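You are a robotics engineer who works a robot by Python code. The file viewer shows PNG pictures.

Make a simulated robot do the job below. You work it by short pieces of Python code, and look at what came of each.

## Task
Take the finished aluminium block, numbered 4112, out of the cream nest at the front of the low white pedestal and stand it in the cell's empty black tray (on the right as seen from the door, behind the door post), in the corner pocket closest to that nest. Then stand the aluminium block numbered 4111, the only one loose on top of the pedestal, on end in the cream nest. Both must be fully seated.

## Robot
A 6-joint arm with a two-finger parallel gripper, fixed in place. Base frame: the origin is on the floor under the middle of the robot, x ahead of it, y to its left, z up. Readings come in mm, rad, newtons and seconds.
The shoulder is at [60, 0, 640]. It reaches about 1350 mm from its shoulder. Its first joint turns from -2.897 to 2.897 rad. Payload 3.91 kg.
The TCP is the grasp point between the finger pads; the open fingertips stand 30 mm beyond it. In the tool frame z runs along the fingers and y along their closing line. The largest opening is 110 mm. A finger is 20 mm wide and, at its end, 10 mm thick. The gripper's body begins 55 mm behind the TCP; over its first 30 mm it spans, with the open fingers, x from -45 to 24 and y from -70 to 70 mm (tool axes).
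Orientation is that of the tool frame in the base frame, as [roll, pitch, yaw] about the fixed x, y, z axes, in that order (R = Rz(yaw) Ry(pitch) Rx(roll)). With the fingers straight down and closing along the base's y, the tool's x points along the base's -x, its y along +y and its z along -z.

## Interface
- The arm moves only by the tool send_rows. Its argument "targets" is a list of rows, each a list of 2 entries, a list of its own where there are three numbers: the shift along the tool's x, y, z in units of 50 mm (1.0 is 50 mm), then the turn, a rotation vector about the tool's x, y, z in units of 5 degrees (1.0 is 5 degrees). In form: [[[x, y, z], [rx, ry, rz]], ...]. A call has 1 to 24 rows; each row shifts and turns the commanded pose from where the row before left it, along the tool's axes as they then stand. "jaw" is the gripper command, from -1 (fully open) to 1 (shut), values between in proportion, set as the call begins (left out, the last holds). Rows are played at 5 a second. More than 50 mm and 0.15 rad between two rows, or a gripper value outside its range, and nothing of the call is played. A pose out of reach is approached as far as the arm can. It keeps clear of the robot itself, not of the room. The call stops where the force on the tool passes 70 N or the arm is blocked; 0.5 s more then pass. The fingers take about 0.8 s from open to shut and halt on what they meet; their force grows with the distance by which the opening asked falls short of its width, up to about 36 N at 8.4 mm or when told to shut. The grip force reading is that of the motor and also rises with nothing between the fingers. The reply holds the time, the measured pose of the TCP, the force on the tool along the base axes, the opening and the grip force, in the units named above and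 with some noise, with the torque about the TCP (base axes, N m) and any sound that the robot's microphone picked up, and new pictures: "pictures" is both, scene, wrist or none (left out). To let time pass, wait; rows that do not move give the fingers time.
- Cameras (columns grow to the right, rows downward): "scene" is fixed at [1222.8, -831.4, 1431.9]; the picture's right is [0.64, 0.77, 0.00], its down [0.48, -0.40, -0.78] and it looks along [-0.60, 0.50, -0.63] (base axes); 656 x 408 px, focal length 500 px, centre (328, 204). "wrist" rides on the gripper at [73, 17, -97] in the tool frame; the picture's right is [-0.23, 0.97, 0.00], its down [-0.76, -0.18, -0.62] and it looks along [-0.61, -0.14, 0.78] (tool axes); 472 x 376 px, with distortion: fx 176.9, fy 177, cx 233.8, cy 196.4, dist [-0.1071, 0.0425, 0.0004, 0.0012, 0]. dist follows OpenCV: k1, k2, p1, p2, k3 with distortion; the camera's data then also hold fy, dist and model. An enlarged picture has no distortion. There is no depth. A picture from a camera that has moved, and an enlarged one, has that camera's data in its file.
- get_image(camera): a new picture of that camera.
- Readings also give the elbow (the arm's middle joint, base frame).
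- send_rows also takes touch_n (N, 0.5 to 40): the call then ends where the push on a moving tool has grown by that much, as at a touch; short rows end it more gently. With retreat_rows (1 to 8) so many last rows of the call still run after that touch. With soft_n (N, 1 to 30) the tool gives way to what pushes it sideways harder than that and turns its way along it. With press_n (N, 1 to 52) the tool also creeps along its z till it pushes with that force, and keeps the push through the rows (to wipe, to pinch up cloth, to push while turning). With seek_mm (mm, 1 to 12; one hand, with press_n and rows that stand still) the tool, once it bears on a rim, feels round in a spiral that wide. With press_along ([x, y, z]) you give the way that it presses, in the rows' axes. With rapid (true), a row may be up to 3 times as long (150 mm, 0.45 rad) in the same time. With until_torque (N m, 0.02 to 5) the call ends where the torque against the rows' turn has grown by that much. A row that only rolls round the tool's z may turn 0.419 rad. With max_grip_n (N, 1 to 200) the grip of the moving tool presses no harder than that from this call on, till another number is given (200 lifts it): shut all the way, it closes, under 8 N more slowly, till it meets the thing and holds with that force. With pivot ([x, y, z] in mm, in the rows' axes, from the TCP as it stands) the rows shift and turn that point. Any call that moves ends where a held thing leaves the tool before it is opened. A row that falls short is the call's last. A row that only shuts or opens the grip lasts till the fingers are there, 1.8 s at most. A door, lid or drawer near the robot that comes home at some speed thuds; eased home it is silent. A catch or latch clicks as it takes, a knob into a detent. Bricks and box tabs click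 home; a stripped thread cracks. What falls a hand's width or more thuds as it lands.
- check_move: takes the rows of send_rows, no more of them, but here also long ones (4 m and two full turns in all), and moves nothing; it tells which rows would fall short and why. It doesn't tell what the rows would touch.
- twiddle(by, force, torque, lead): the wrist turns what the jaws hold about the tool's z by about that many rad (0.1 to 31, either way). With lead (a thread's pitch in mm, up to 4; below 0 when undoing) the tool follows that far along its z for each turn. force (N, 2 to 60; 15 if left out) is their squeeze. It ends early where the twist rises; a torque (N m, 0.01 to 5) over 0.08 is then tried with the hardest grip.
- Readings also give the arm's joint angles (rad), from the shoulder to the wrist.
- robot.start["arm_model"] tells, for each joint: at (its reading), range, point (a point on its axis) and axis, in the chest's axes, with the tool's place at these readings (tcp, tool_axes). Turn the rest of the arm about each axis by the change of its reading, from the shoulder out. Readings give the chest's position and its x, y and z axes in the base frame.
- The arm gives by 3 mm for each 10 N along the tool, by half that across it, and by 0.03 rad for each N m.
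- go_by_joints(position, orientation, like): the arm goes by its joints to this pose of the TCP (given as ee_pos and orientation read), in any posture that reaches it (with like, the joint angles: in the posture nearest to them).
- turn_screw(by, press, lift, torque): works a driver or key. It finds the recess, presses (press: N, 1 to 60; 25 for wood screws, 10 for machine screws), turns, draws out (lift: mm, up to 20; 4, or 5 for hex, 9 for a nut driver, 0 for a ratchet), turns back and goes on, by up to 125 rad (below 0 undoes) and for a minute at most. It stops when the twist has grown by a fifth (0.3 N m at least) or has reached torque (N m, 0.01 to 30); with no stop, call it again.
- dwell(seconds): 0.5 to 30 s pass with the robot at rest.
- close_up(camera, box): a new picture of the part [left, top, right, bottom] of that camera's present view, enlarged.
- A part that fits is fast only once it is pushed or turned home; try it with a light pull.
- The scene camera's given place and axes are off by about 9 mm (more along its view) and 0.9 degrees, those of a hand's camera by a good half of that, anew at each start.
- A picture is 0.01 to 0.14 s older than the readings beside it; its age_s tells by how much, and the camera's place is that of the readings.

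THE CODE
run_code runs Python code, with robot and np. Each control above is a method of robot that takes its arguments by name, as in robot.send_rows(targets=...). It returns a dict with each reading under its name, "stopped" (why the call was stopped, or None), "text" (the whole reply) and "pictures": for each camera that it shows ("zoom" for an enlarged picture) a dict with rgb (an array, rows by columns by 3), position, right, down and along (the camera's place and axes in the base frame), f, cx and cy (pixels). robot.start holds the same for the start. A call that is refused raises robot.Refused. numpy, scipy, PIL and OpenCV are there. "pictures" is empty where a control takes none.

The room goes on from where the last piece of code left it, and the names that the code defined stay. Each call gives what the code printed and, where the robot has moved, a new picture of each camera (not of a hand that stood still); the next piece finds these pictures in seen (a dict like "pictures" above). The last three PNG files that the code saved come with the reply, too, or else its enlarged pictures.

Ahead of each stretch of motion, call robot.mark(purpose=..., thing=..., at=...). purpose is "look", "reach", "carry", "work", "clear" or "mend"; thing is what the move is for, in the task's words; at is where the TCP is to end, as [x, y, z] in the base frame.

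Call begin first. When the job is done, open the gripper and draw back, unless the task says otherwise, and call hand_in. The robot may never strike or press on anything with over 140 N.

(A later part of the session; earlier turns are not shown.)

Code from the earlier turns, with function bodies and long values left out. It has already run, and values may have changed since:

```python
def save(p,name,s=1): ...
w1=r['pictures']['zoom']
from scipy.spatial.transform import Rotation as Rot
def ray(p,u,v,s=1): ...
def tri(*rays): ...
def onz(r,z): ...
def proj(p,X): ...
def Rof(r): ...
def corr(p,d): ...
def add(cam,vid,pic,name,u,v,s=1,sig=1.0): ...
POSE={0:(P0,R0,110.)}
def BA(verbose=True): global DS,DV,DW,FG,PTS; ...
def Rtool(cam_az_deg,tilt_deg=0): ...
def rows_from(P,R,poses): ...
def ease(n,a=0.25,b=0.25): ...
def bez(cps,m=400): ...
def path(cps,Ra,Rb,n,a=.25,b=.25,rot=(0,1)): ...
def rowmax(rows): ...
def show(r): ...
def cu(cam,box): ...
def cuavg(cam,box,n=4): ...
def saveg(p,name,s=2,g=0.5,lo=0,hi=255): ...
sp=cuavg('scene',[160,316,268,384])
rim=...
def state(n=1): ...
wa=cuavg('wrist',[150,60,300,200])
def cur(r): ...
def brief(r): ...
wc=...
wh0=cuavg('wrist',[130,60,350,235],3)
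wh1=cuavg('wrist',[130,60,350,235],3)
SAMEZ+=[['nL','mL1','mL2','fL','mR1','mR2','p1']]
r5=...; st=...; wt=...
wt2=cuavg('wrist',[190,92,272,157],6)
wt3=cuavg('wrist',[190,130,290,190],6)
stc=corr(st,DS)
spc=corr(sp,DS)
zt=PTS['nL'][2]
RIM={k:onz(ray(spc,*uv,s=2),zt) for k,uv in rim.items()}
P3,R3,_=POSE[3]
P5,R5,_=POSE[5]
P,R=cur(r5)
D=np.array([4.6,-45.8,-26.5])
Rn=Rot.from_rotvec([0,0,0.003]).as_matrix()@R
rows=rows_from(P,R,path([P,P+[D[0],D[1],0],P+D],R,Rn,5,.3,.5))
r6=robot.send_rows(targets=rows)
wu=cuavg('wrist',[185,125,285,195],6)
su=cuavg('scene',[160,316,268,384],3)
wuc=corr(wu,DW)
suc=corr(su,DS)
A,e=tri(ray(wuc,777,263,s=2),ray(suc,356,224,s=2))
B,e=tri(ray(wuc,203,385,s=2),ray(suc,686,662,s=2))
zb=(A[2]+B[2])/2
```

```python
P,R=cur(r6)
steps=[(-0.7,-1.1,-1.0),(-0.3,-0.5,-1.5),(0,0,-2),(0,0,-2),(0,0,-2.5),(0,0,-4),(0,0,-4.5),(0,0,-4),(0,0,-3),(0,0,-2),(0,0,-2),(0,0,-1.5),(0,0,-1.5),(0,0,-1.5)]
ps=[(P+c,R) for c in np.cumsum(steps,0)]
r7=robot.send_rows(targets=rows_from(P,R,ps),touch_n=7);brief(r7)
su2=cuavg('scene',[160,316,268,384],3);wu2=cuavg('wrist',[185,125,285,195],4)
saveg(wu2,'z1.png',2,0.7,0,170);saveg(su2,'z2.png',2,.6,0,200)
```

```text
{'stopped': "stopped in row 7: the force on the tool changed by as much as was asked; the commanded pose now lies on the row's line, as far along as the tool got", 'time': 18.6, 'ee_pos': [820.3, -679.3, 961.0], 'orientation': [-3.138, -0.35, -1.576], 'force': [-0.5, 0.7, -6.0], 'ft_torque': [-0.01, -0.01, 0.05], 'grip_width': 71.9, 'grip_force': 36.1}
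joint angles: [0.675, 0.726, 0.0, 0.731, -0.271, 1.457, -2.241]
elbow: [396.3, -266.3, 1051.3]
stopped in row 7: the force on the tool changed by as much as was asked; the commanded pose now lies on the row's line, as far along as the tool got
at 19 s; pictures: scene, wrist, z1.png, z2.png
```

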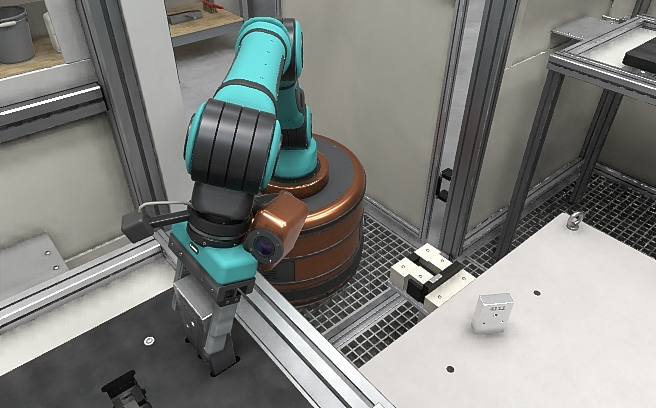

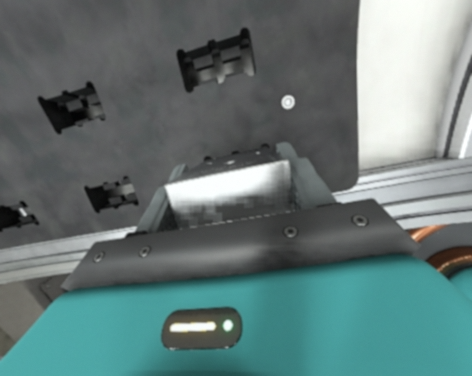

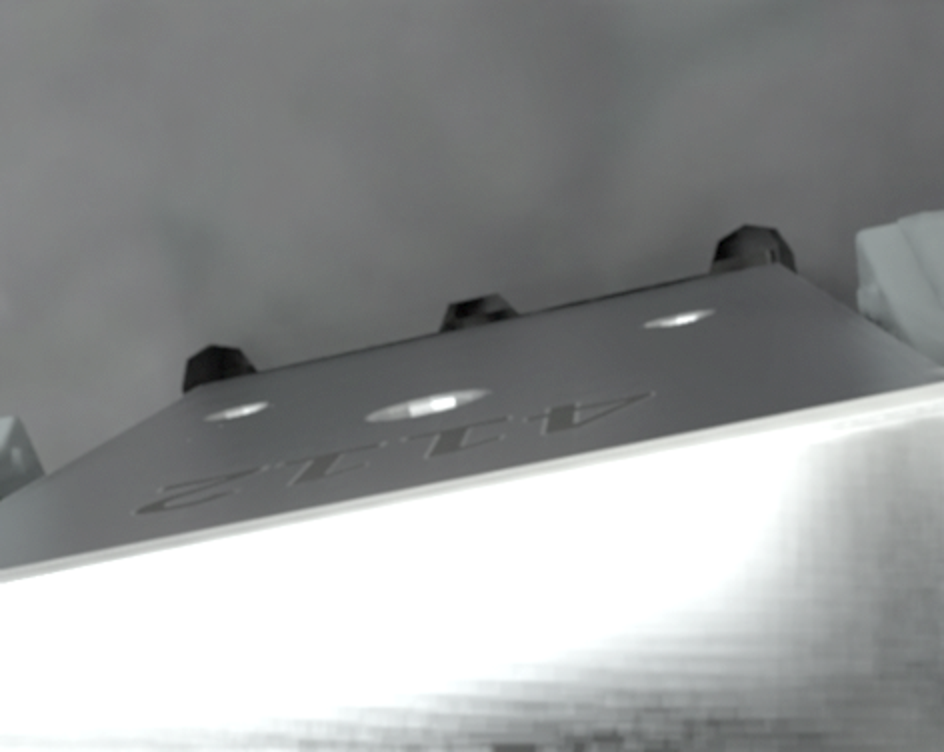

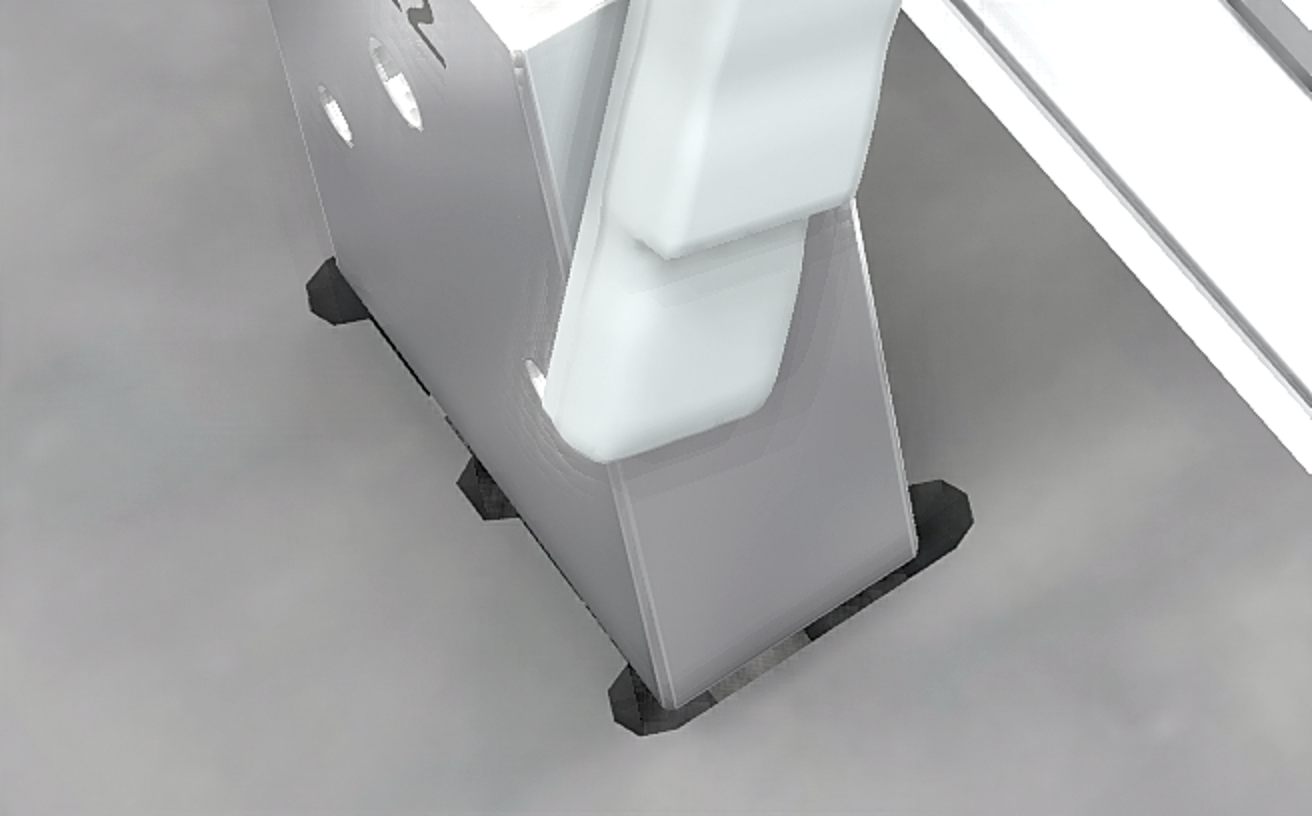

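```python
wuc=corr(wu2,DW);suc=corr(su2,DS)
for k,uv in {'nL':(710,271),'mL1':(519,314),'mL2':(440,331),'fL':(257,371)}.items():
    print(k,onz(ray(wuc,*uv,s=2),879).round(2).tolist(),PTS[k].round(2).tolist())
A,e=tri(ray(wuc,777,263,s=2),ray(suc,338,264,s=2));print(A.round(2).tolist(),e)
B,e=tri(ray(wuc,203,385,s=2),ray(suc,667,709,s=2));print(B.round(2).tolist(),e)
zb=(A[2]+B[2])/2
for z in (zb,879,878): print(z,[onz(ray(suc,*uv,s=2),z).round(2).tolist() for uv in [(338,264),(663,707),(676,708),(916,553)]])
```

```text
nL [791.83, -693.07, 879.0] [792.57, -693.4, 878.96]
mL1 [814.73, -693.02, 879.0] [815.55, -693.67, 879.03]
mL2 [824.42, -693.09, 879.0] [825.3, -693.49, 878.98]
fL [847.45, -693.19, 879.0] [848.24, -693.79, 879.02]
[784.09, -692.57, 879.21] [0.3, 0.3]
[854.66, -693.01, 878.24] [0.1, 0.1]
878.7223513956616 [[783.66, -692.72, 878.72], [854.5, -693.43, 878.72], [855.46, -692.48, 878.72], [855.48, -663.98, 878.72]]
879 [[783.88, -692.78, 879.0], [854.69, -693.5, 879.0], [855.64, -692.54, 879.0], [855.66, -664.06, 879.0]]
878 [[783.09, -692.55, 878.0], [854.03, -693.26, 878.0], [854.98, -692.31, 878.0], [855.0, -663.77, 878.0]]
at 19 s; pictures: none, as the robot has not moved
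```

```python
P,R=cur(r7)
steps=[(0.4,1.2,0),(0.1,0.3,-1.0),(0,0,-2),(0,0,-3),(0,0,-4),(0,0,-4),(0,0,-3),(0,0,-2),(0,0,-2),(0,0,-1.5),(0,0,-1.5),(0,0,-1.5),(0,0,-1.5)]
ps=[(P+c,R) for c in np.cumsum(steps,0)]
r8=robot.send_rows(targets=rows_from(P,R,ps),touch_n=8);brief(r8)
su3=cuavg('scene',[160,316,268,384],3);wu3=cuavg('wrist',[185,125,285,195],4)
saveg(wu3,'z1.png',2,0.7,0,170);saveg(su3,'z2.png',2,.6,0,200)
```

```text
{'stopped': "stopped in row 12: the force on the tool changed by as much as was asked; the commanded pose now lies on the row's line, as far along as the tool got", 'time': 21.6, 'ee_pos': [819.2, -676.8, 941.9], 'orientation': [3.139, -0.351, -1.577], 'force': [0.6, -0.3, -3.6], 'ft_torque': [0.06, 0.06, -0.01], 'grip_width': 71.9, 'grip_force': 35.9}
joint angles: [0.674, 0.714, 0.0, 0.789, -0.276, 1.417, -2.227]
elbow: [390.8, -265.0, 1057.6]
stopped in row 12: the force on the tool changed by as much as was asked; the commanded pose now lies on the row's line, as far along as the tool got
at 22 s; pictures: scene, wrist, z1.png, z2.png
```

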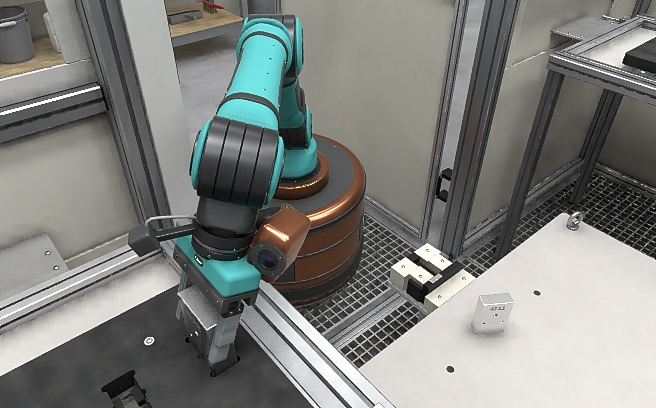

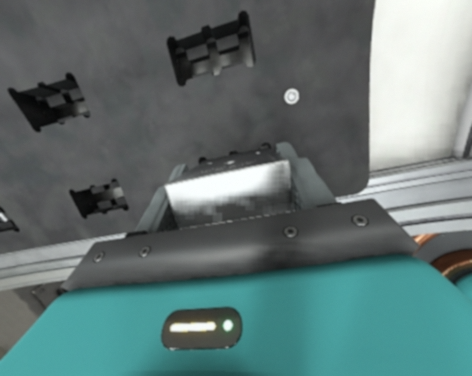

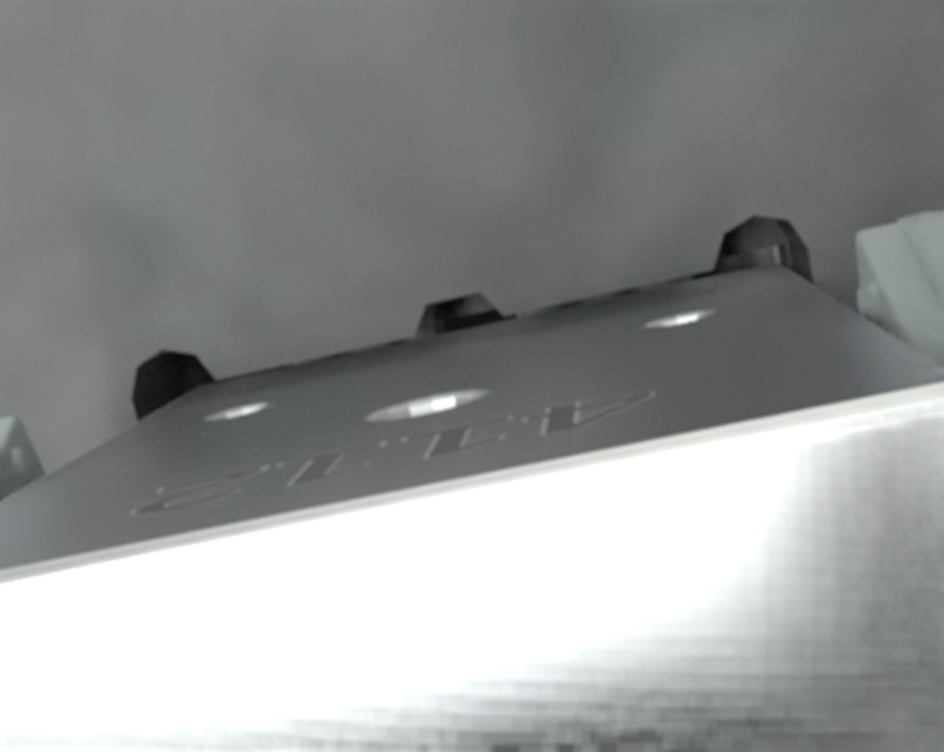

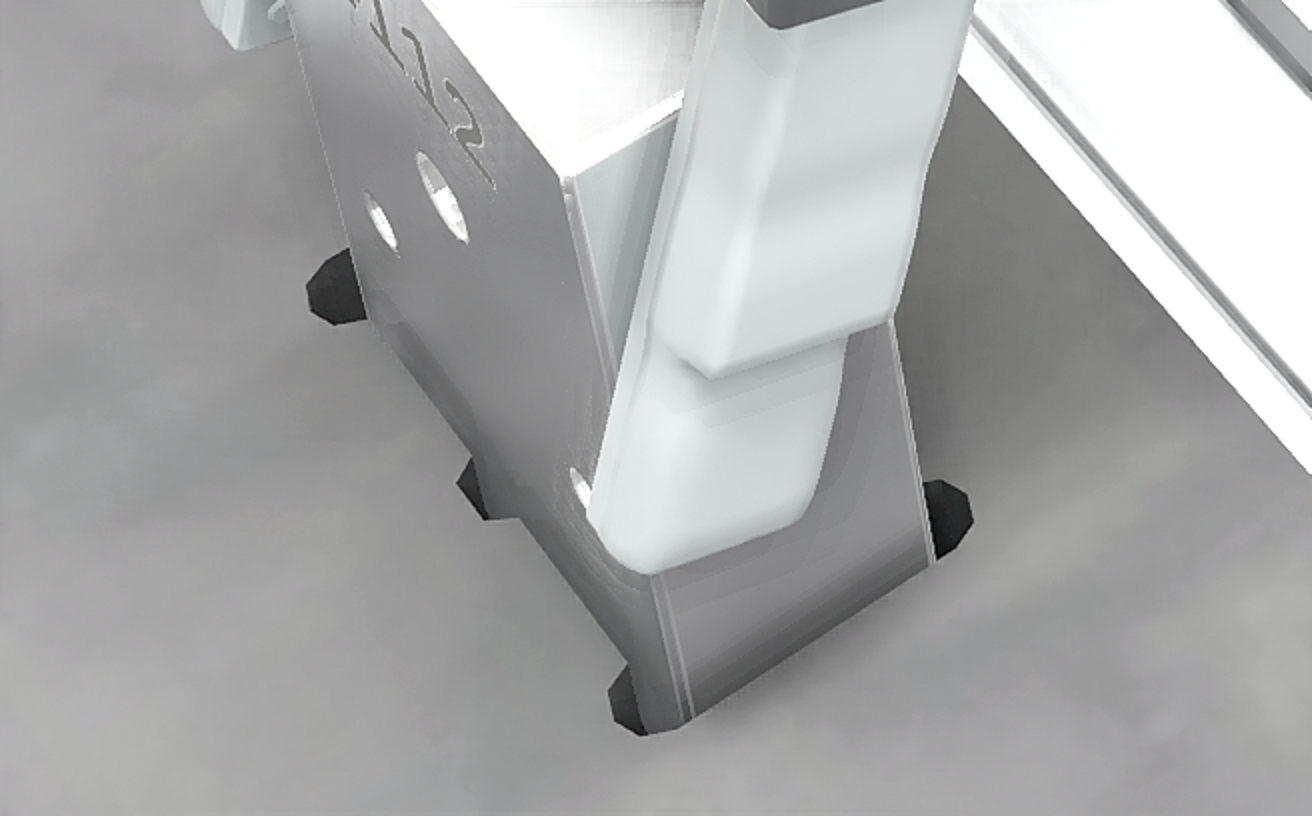

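```python
robot.mark(purpose='clear',thing='aluminium block 4112',at=[float(v) for v in r8['ee_pos']])
r9=robot.send_rows(targets=[[[0,0,0],[0,0,0]]],jaw=-0.65);brief(r9)
su4=cuavg('scene',[150,280,278,384],3);saveg(su4,'z1.png',2,.7)
```

```text
{'stopped': None, 'time': 22.4, 'ee_pos': [818.8, -676.7, 941.9], 'orientation': [3.14, -0.349, -1.573], 'force': [0.0, -0.6, -0.4], 'ft_torque': [-0.01, 0.03, 0.01], 'grip_width': 90.7, 'grip_force': 0.0}
mean force: [0.18, -0.25, -0.9]
joint angles: [0.674, 0.714, 0.0, 0.787, -0.276, 1.419, -2.227]
elbow: [390.8, -265.0, 1057.6]
at 22 s; pictures: scene, wrist, z1.png
```

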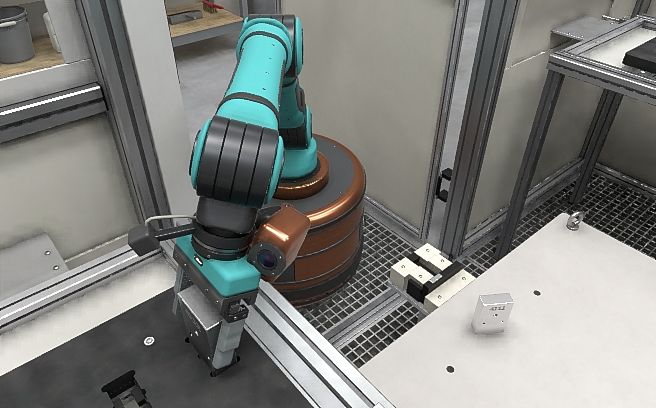

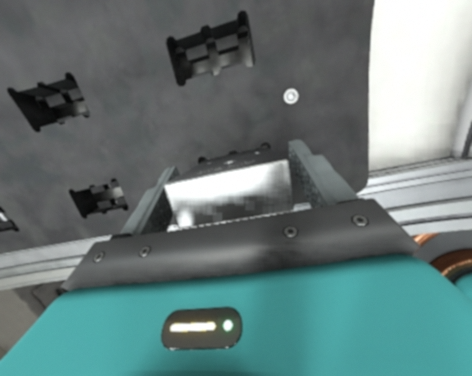

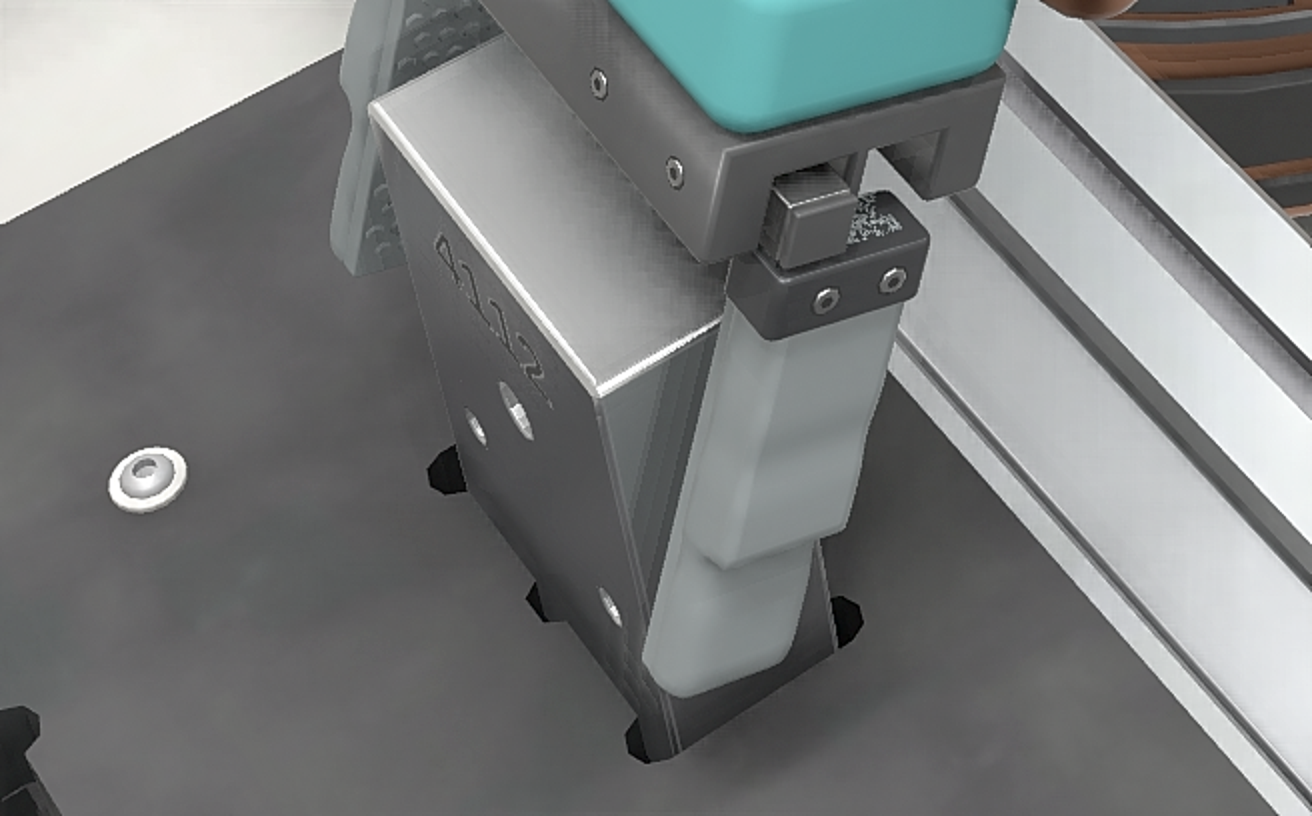

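```python
P,R=cur(r9)
Q=np.array([PTS['4111 '+k] for k in 'abcd']);C2=Q.mean(0);ax=(Q[1]-Q[0])+(Q[2]-Q[3]);ang=np.degrees(np.arctan2(ax[1],ax[0]));print(C2,ang)
RC=Rtool(ang-180,0)
G2=C2+[0,0,-22];pre2=G2+[0,0,85]
ps=path([P,P+[0,55,150],[860,-300,1030],pre2+[0,0,230],pre2],R,RC,24,.18,.22,rot=(0.17,0.9))
rows=rows_from(P,R,ps);print(rowmax(rows))
for p,_ in ps[:12]: print(p)
c=robot.check_move(targets=rows);print(c['text'])
if 'every row is in reach' in c['text'] and rowmax(rows)[0]<50:
    robot.mark(purpose='reach',thing='aluminium block 4111',at=G2.tolist())
    r10=robot.send_rows(targets=rows);brief(r10);print(pre2,Rot.from_matrix(RC).as_euler('xyz').round(4).tolist())
    POSE[10]=(*cur(r10),r10['grip_width'])
```

```text
[880.  -28.4 553.9] 56.71537025933781
(np.float64(42.82377371981621), np.float64(0.044948645271240456))
[ 818.8 -673.7  949.1]
[ 819.4 -662.4  968.1]
[ 821.2 -637.9  990.9]
[ 824.6 -601.4 1008.3]
[ 828.7 -559.7 1016.7]
[ 833.1 -517.1 1018.1]
[ 837.5 -474.7 1014.3]
[ 841.8 -432.8 1006.6]
[ 846.  -391.7  995.6]
[ 850.1 -351.4  981.7]
[ 854.1 -312.   965.2]
[ 857.9 -273.8  946.2]
every row is in reach
{'stopped': None, 'time': 28.4, 'ee_pos': [884.8, -29.4, 616.1], 'orientation': [-3.14, 0.002, -2.154], 'force': [-0.2, -1.1, -0.1], 'ft_torque': [0.02, -0.01, 0.01], 'grip_width': 90.7, 'grip_force': 0.0}
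joint angles: [0.035, 0.562, 0.0, 1.651, -0.002, 0.92, -1.023]
elbow: [410.9, -10.2, 1117.3]
[880.  -28.4 616.9] [3.1416, 0.0, -2.1517]
at 28 s; pictures: scene, wrist
```

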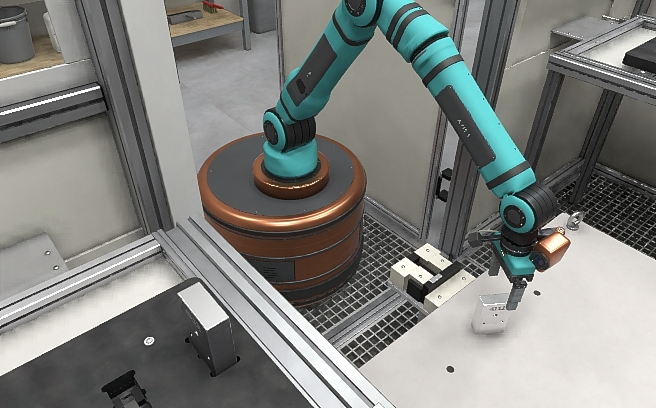

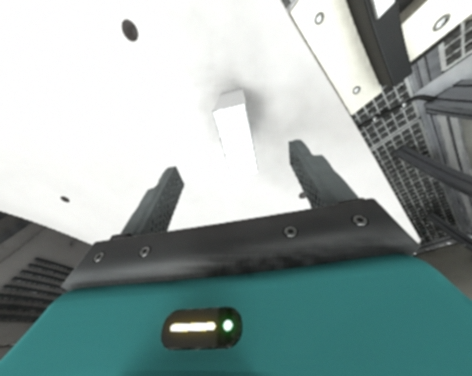

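```python
wd=cuavg('wrist',[180,82,300,182],6);sn2=cuavg('scene',[375,228,483,296],4);s12=cuavg('scene',[130,272,300,385],3)
saveg(wd,'z1.png',2,3);saveg(sn2,'z2.png',2,.6);save(s12,'z3.png',2)
wdc=corr(wd,DW)
for k in ['a','b','c','d','bot a','bot d']: print(k,proj(wdc,PTS['4111 '+k])*2+.5)
```

```text
a [502.8 190.4]
b [594.7 703.8]
c [410.8 739.4]
d [267.5 254.1]
bot a [480.4  66.1]
bot d [327.8 109.4]
at 28 s; pictures: z1.png, z2.png, z3.png
```

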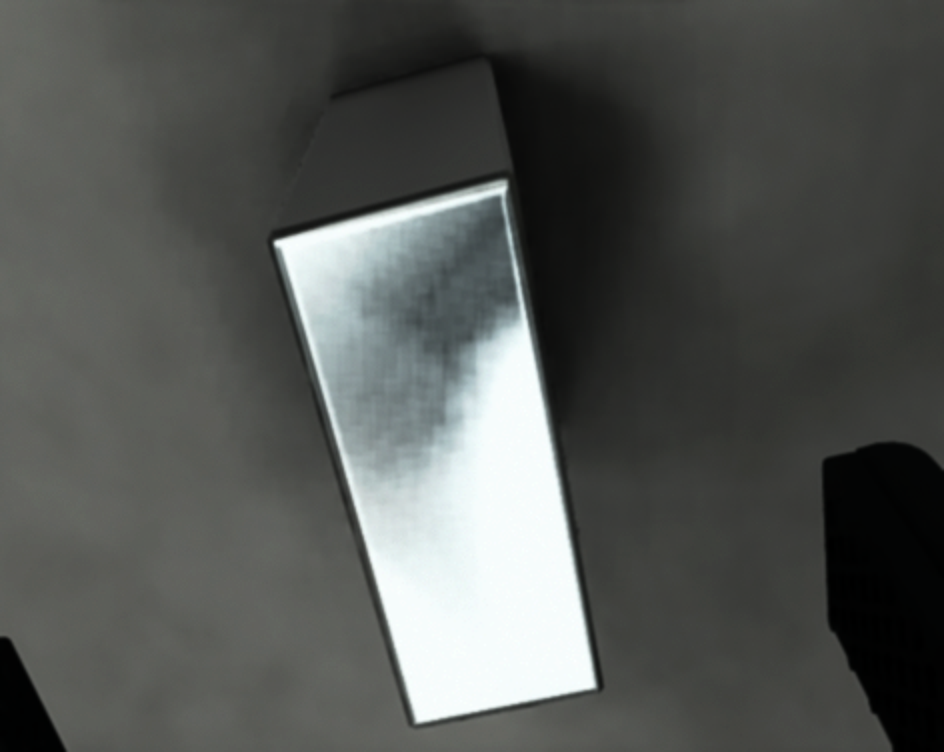

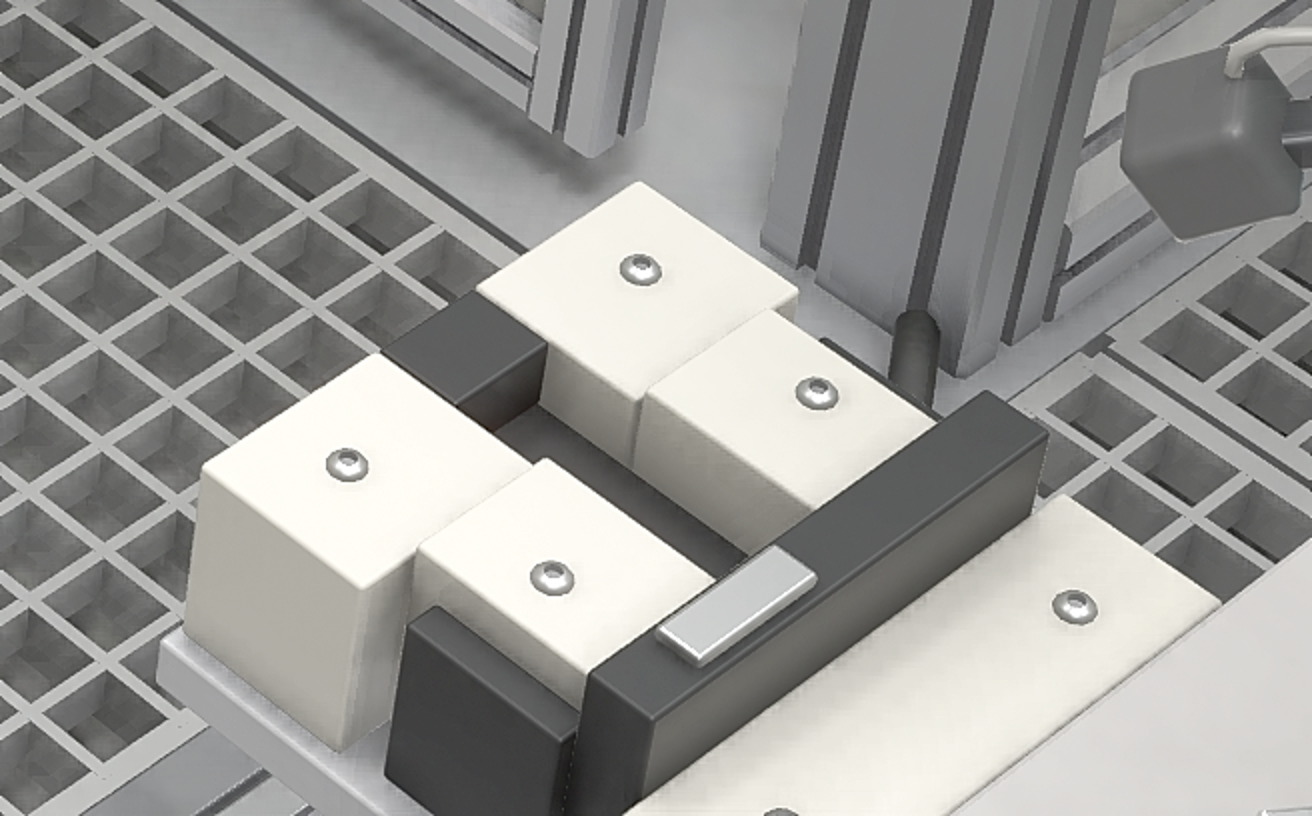

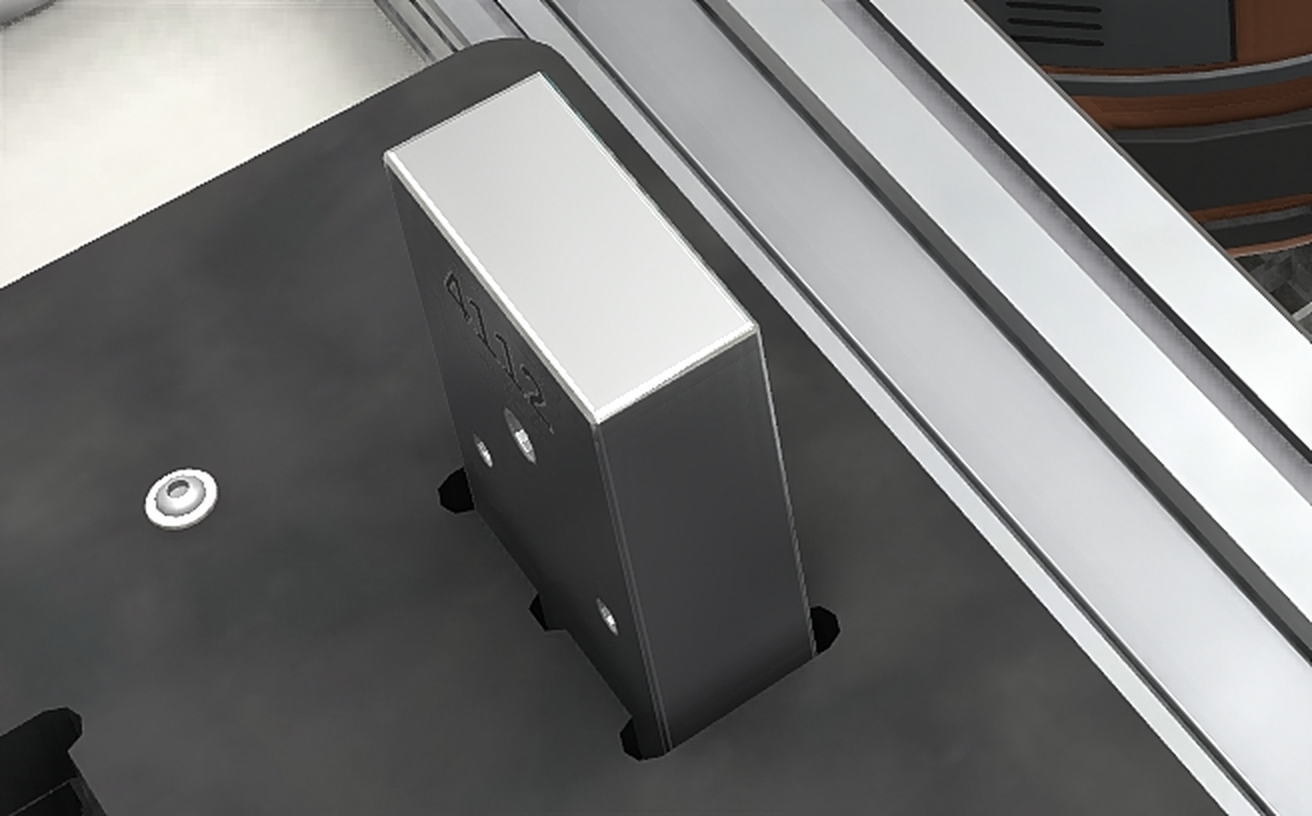

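```python
for k,uv in {'a':(511,177),'b':(602,690),'c':(411,727),'d':(270,238),'bot a':(488,57),'bot d':(331,97)}.items(): add('w',10,wd,'4111 '+k,*uv,2,1.2)
for n,(a,b) in {'n7':((477,287),(764,429)),'n8':((638,181),(787,630)),'n9':((798,291),(620,660)),'n10':((769,308),(604,616)),'s5n':((817,392),(505,584)),'s6':((641,269),(701,562))}.items():
    add('s',0,sn2,n,*a,2,1.2);add('w',1,wa,n,*b,2,1.0)
add('s',0,sn2,'n11',545,457,2,1.2);add('w',4,wh1,'n11',493,393,2,1.0)
SAMEZ+=[['n1','n7','n8','n9'],['n4','n10','n11']]
BA(False)
for k in ['4111 a','4111 b','4111 c','4111 d','4111 bot a','4112 a','4112 b','4112 c','4112 d','n1','n2','n3','n4','n11','n7','n8','n9','n10','k2','k4']: print(k,PTS[k].round(2).tolist())
print(DV[10].round(4).tolist())
wdc=corr(wd,DW)
Q=np.array([onz(ray(wdc,*uv,s=2),PTS['4111 a'][2]) for uv in [(511,177),(602,690),(411,727),(270,238)]]);print(Q)
C2=Q.mean(0);ax=(Q[1]-Q[0])+(Q[2]-Q[3]);ang=np.degrees(np.arctan2(ax[1],ax[0]));print(C2,ang)
c=corr(sn2,DS)
print('slot',onz(ray(c,636,398,s=2),PTS['n1'][2]),onz(ray(c,648,390,s=2),PTS['n4'][2]),onz(ray(c,547,341,s=2),PTS['n1'][2]-2),onz(ray(c,456,405,s=2),PTS['n1'][2]-2))
c=corr(s12,DS)
for z in (963,964): print([onz(ray(c,*uv,s=2),z) for uv in [(384,156),(541,72),(759,328),(596,424)]])
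```

```text
cost 50.301605157659736 n 451
scene [ 3.49 -0.56 20.32] [ 0.97  0.43 -0.03] sd [0.77 1.1  1.03] [0.06 0.05 0.06]
wrist [ 2.1   3.88 -0.5 ] [-0.23 -0.25 -0.05] sd [0.3  0.39 0.61] [0.08 0.09 0.06] fing [-0.27  0.91 -0.05]
[('w', 0, 'mL1', [-2.3, 1.0]), ('w', 5, 'tscrew', [1.7, -5.6])]
4111 a [847.98, -50.06, 553.6]
4111 b [886.83, 9.12, 553.54]
4111 c [910.96, -6.98, 553.57]
4111 d [872.01, -66.04, 553.61]
4111 bot a [847.89, -50.0, 449.42]
4112 a [615.6, -0.06, 539.53]
4112 b [615.62, 28.49, 539.55]
4112 c [686.54, 28.64, 539.57]
4112 d [686.35, -0.03, 539.59]
n1 [589.47, -60.02, 453.89]
n2 [638.52, -60.11, 453.88]
n3 [589.44, -2.39, 453.9]
n4 [640.49, -44.77, 458.93]
n11 [640.08, -2.57, 458.96]
n7 [589.25, 31.96, 453.88]
n8 [589.19, 88.84, 453.89]
n9 [638.41, 88.73, 453.88]
n10 [640.79, 73.92, 458.96]
k2 [695.76, -52.63, 469.01]
k4 [696.04, 81.74, 469.03]
[-0.1584, 0.8288, 0.0733, -0.0013, -0.0005, -0.0003]
[[847.  -50.5 553.6]
 [885.4   8.2 553.6]
 [909.7  -7.9 553.6]
 [871.1 -66.6 553.6]]
[878.3 -29.2 553.6] 56.730417849938966
slot [637.6  32.2 453.9] [640.6  31.8 458.9] [610.7  32.5 451.9] [611.4   0.5 451.9]
[array([ 783.5, -690.6,  963. ]), array([ 783.3, -661.1,  963. ]), array([ 855.1, -661.7,  963. ]), array([ 855.1, -690.9,  963. ])]
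[array([ 784.5, -690.8,  964. ]), array([ 784.3, -661.5,  964. ]), array([ 855.9, -662. ,  964. ]), array([ 855.9, -691.2,  964. ])]
at 28 s; pictures: none, as the robot has not moved
```

```python
P,R=cur(r10)
RC=Rtool(56.73-180,0);G2=np.array([878.3,-29.2,531.6])
robot.mark(purpose='reach',thing='aluminium block 4111',at=G2.tolist())
rows=rows_from(P,R,path([P,G2+[0,0,45],G2],R,RC,7,.3,.5))
r11=robot.send_rows(targets=rows,jaw=0.05);brief(r11)
P,R=cur(r11);POSE[11]=(P,R,r11['grip_width'])
we=cuavg('wrist',[150,85,330,228],3);saveg(we,'z1.png',2,2.5)
print(RC.T@(P-G2))
if r11['stopped'] is None and abs((RC.T@(P-G2))[1])<1.5 and np.linalg.norm(P-G2)<3:
    r12=robot.send_rows(targets=[[[0,0,0],[0,0,0]]],jaw=1);brief(r12)
    POSE[12]=(*cur(r12),r12['grip_width'])
    wf=cuavg('wrist',[150,85,330,228],3);saveg(wf,'z2.png',2,2.5)
```

```text
{'stopped': None, 'time': 30.2, 'ee_pos': [877.1, -31.2, 530.1], 'orientation': [-3.141, 0.002, -2.154], 'force': [-0.7, 0.3, 0.7], 'ft_torque': [-0.04, 0.03, 0.01], 'grip_width': 51.7, 'grip_force': 0.1}
joint angles: [0.037, 0.635, 0.0, 1.707, -0.002, 0.792, -1.023]
elbow: [445.8, -15.4, 1090.5]
[ 2.3 -0.1  1.5]
{'stopped': None, 'time': 31.0, 'ee_pos': [877.2, -31.4, 529.7], 'orientation': [3.142, 0.0, -2.146], 'force': [0.5, -0.1, 0.2], 'ft_torque': [-0.21, 0.08, 0.0], 'grip_width': 29.8, 'grip_force': 36.4}
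mean force: [0.58, 0.14, 0.07]
joint angles: [0.037, 0.635, 0.0, 1.705, 0.0, 0.794, -1.031]
elbow: [448.7, -17.3, 1087.6]
at 31 s; pictures: scene, wrist, z1.png, z2.png
```

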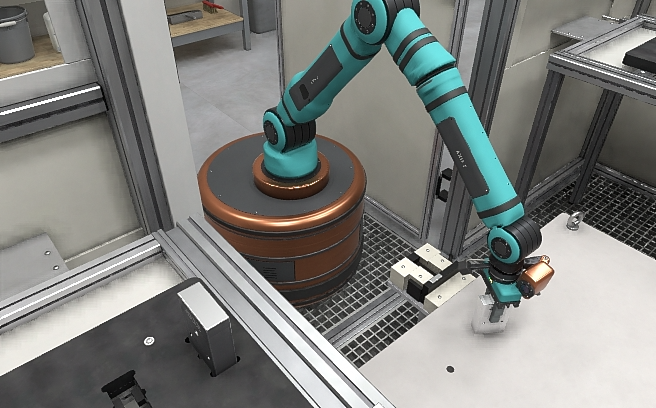

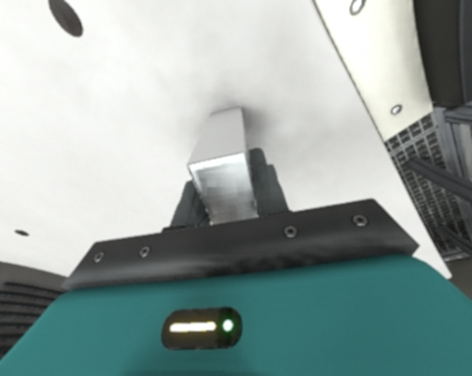

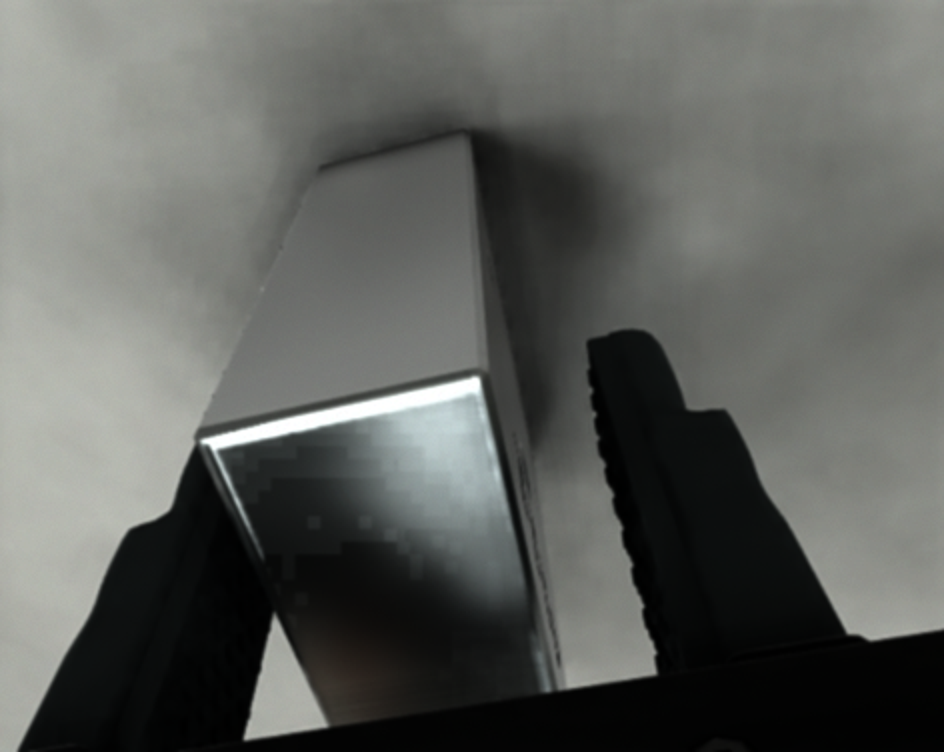

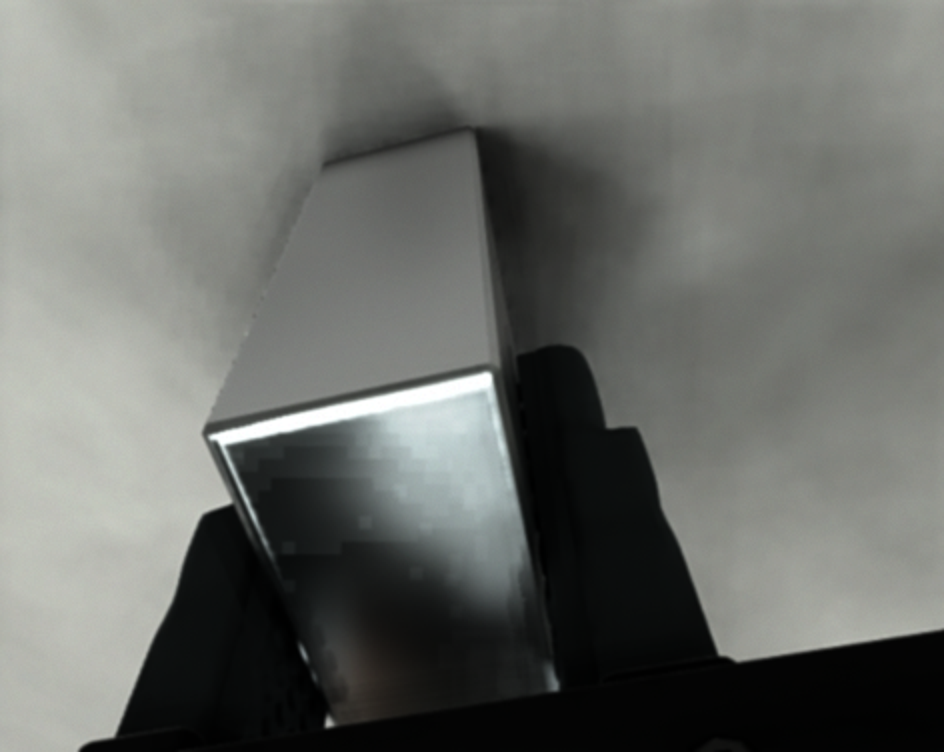

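```python
P,R=cur(r12)
wfc=corr(wf,DW)
for uv,z in [((498,367),553.6),((204,431),553.6),((474,127),449.4),((323,164),449.4)]:
    X=onz(ray(wfc,*uv,s=2),z);print(X,(R.T@(X-P)).round(2).tolist())
RN=Rtool(180,0)
H2=np.array([649.6,14.5,561.])
ps=path([P,P+[0,0,85],[760,-5,600],H2+[0,0,50],H2],R,RN,14,.25,.35,rot=(0.12,0.85))
rows=rows_from(P,R,ps);print(rowmax(rows))
for p,_ in ps: print(p)
c=robot.check_move(targets=rows);print(c['text'])
```

```text
[845.7 -49.1 553.6] [32.01, 16.82, -23.91]
[870.7 -65.3 553.6] [31.99, -13.02, -23.89]
[845.4 -48.9 449.4] [32.0, 17.24, 80.29]
[870.  -65.3 449.4] [32.36, -12.31, 80.31]
(np.float64(25.93535053242591), np.float64(0.12457755950037848))
[877.  -31.4 535.5]
[873.8 -30.6 551.1]
[861.5 -27.9 570.4]
[840.5 -23.4 584.5]
[816.5 -18.3 592.7]
[791.5 -13.1 597.3]
[766.2  -8.  599.4]
[740.7  -2.9 599.7]
[715.3   2.1 598.1]
[690.5   6.9 594.2]
[668.8  11.  587. ]
[654.4  13.6 575.9]
[649.9  14.4 565.1]
[649.6  14.5 561. ]
every row is in reach
at 31 s; pictures: scene, wrist
```

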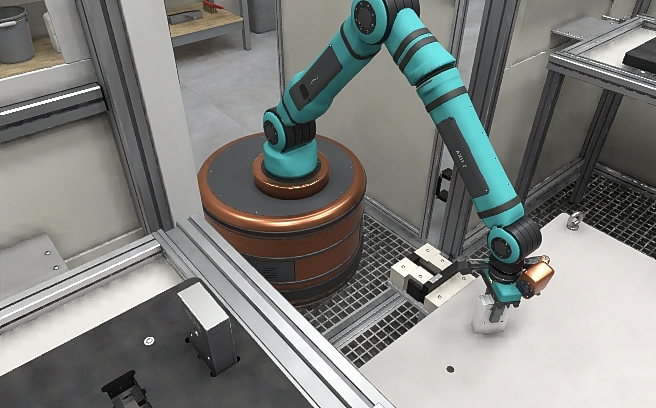

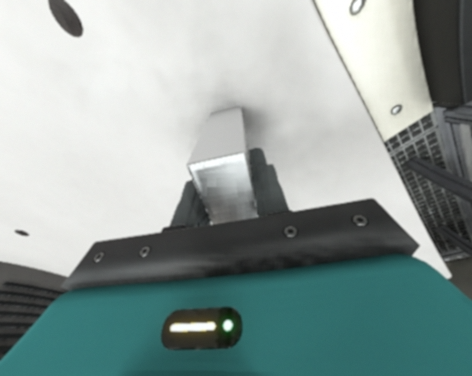

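```python
def intool(p,P,R):
    q=dict(p);q['position']=R.T@(p['position']-P)
    for k in ('right','down','along'): q[k]=R.T@p[k]
    return q
for v,p in [(0,w1),(1,wa),(2,wc),(3,wh0),(4,wh1),(5,wt2),(6,wu),(10,wd),(11,we),(12,wf)]:
    q=intool(p,*POSE[v][:2]);print(v,q['position'].round(2).tolist(),q['along'].round(4).tolist(),q['right'].round(4).tolist())
q=intool(corr(we,DW),*POSE[11][:2]);print('finger',onz(ray(q,587,340,s=2),30), 51.7/2)
q=intool(corr(wd,DW),*POSE[10][:2]);print('finger',onz(ray(q,823,461,s=2),30),onz(ray(q,9,637,s=2),30), 90.7/2)
q=intool(corr(wf,DW),*POSE[12][:2]);print('finger',onz(ray(q,518,355,s=2),30))
```

```text
0 [71.21, 16.91, -96.19] [-0.6072, -0.1445, 0.7812] [-0.2271, 0.9738, 0.0036]
1 [72.53, 17.54, -97.36] [-0.6054, -0.1421, 0.7831] [-0.2287, 0.9735, -0.0001]
2 [71.84, 15.26, -96.72] [-0.6079, -0.1412, 0.7813] [-0.2281, 0.9737, -0.0015]
3 [71.76, 15.19, -96.84] [-0.6074, -0.1414, 0.7817] [-0.2286, 0.9736, -0.0015]
4 [71.03, 14.98, -98.9] [-0.6068, -0.1399, 0.7824] [-0.2272, 0.9739, -0.0021]
5 [73.38, 16.99, -96.7] [-0.6067, -0.1416, 0.7823] [-0.2251, 0.9743, 0.0018]
6 [72.78, 17.39, -95.65] [-0.6072, -0.1423, 0.7817] [-0.2254, 0.9742, 0.0023]
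10 [72.17, 16.92, -96.07] [-0.6049, -0.1433, 0.7832] [-0.227, 0.9739, 0.0029]
11 [71.08, 18.09, -97.35] [-0.6048, -0.1438, 0.7833] [-0.2284, 0.9735, 0.0025]
12 [71.07, 18.59, -98.81] [-0.6081, -0.1422, 0.781] [-0.2275, 0.9737, 0.0003]
finger [ 9.6 28.2 30. ] 25.85
finger [11.1 46.4 30. ] [ 11.2 -45.8  30. ] 45.35
finger [ 8.4 18.1 30. ]
at 31 s; pictures: none, as the robot has not moved
```

```python
robot.mark(purpose='carry',thing='aluminium block 4111',at=[649.6,14.5,516])
r13=robot.send_rows(targets=rows);brief(r13)
POSE[13]=(*cur(r13),r13['grip_width'])
wg=cuavg('wrist',[165,70,315,190],5);sg=cuavg('scene',[375,228,483,296],4)
saveg(wg,'z1.png',2,1.3);save(sg,'z2.png',2)
q=intool(wg,*POSE[13][:2]);print(q['position'])
```

```text
{'stopped': None, 'time': 34.2, 'ee_pos': [649.5, 17.2, 561.9], 'orientation': [-3.137, 0.004, 3.138], 'force': [-0.6, -0.2, -6.3], 'ft_torque': [-0.03, 0.02, -0.02], 'grip_width': 29.8, 'grip_force': 35.9}
joint angles: [-0.033, 0.319, 0.0, 2.203, -0.009, 0.613, 0.044]
elbow: [288.9, 8.4, 1188.4]
[ 73.2  18.7 -96.4]
at 34 s; pictures: scene, wrist, z1.png, z2.png
```

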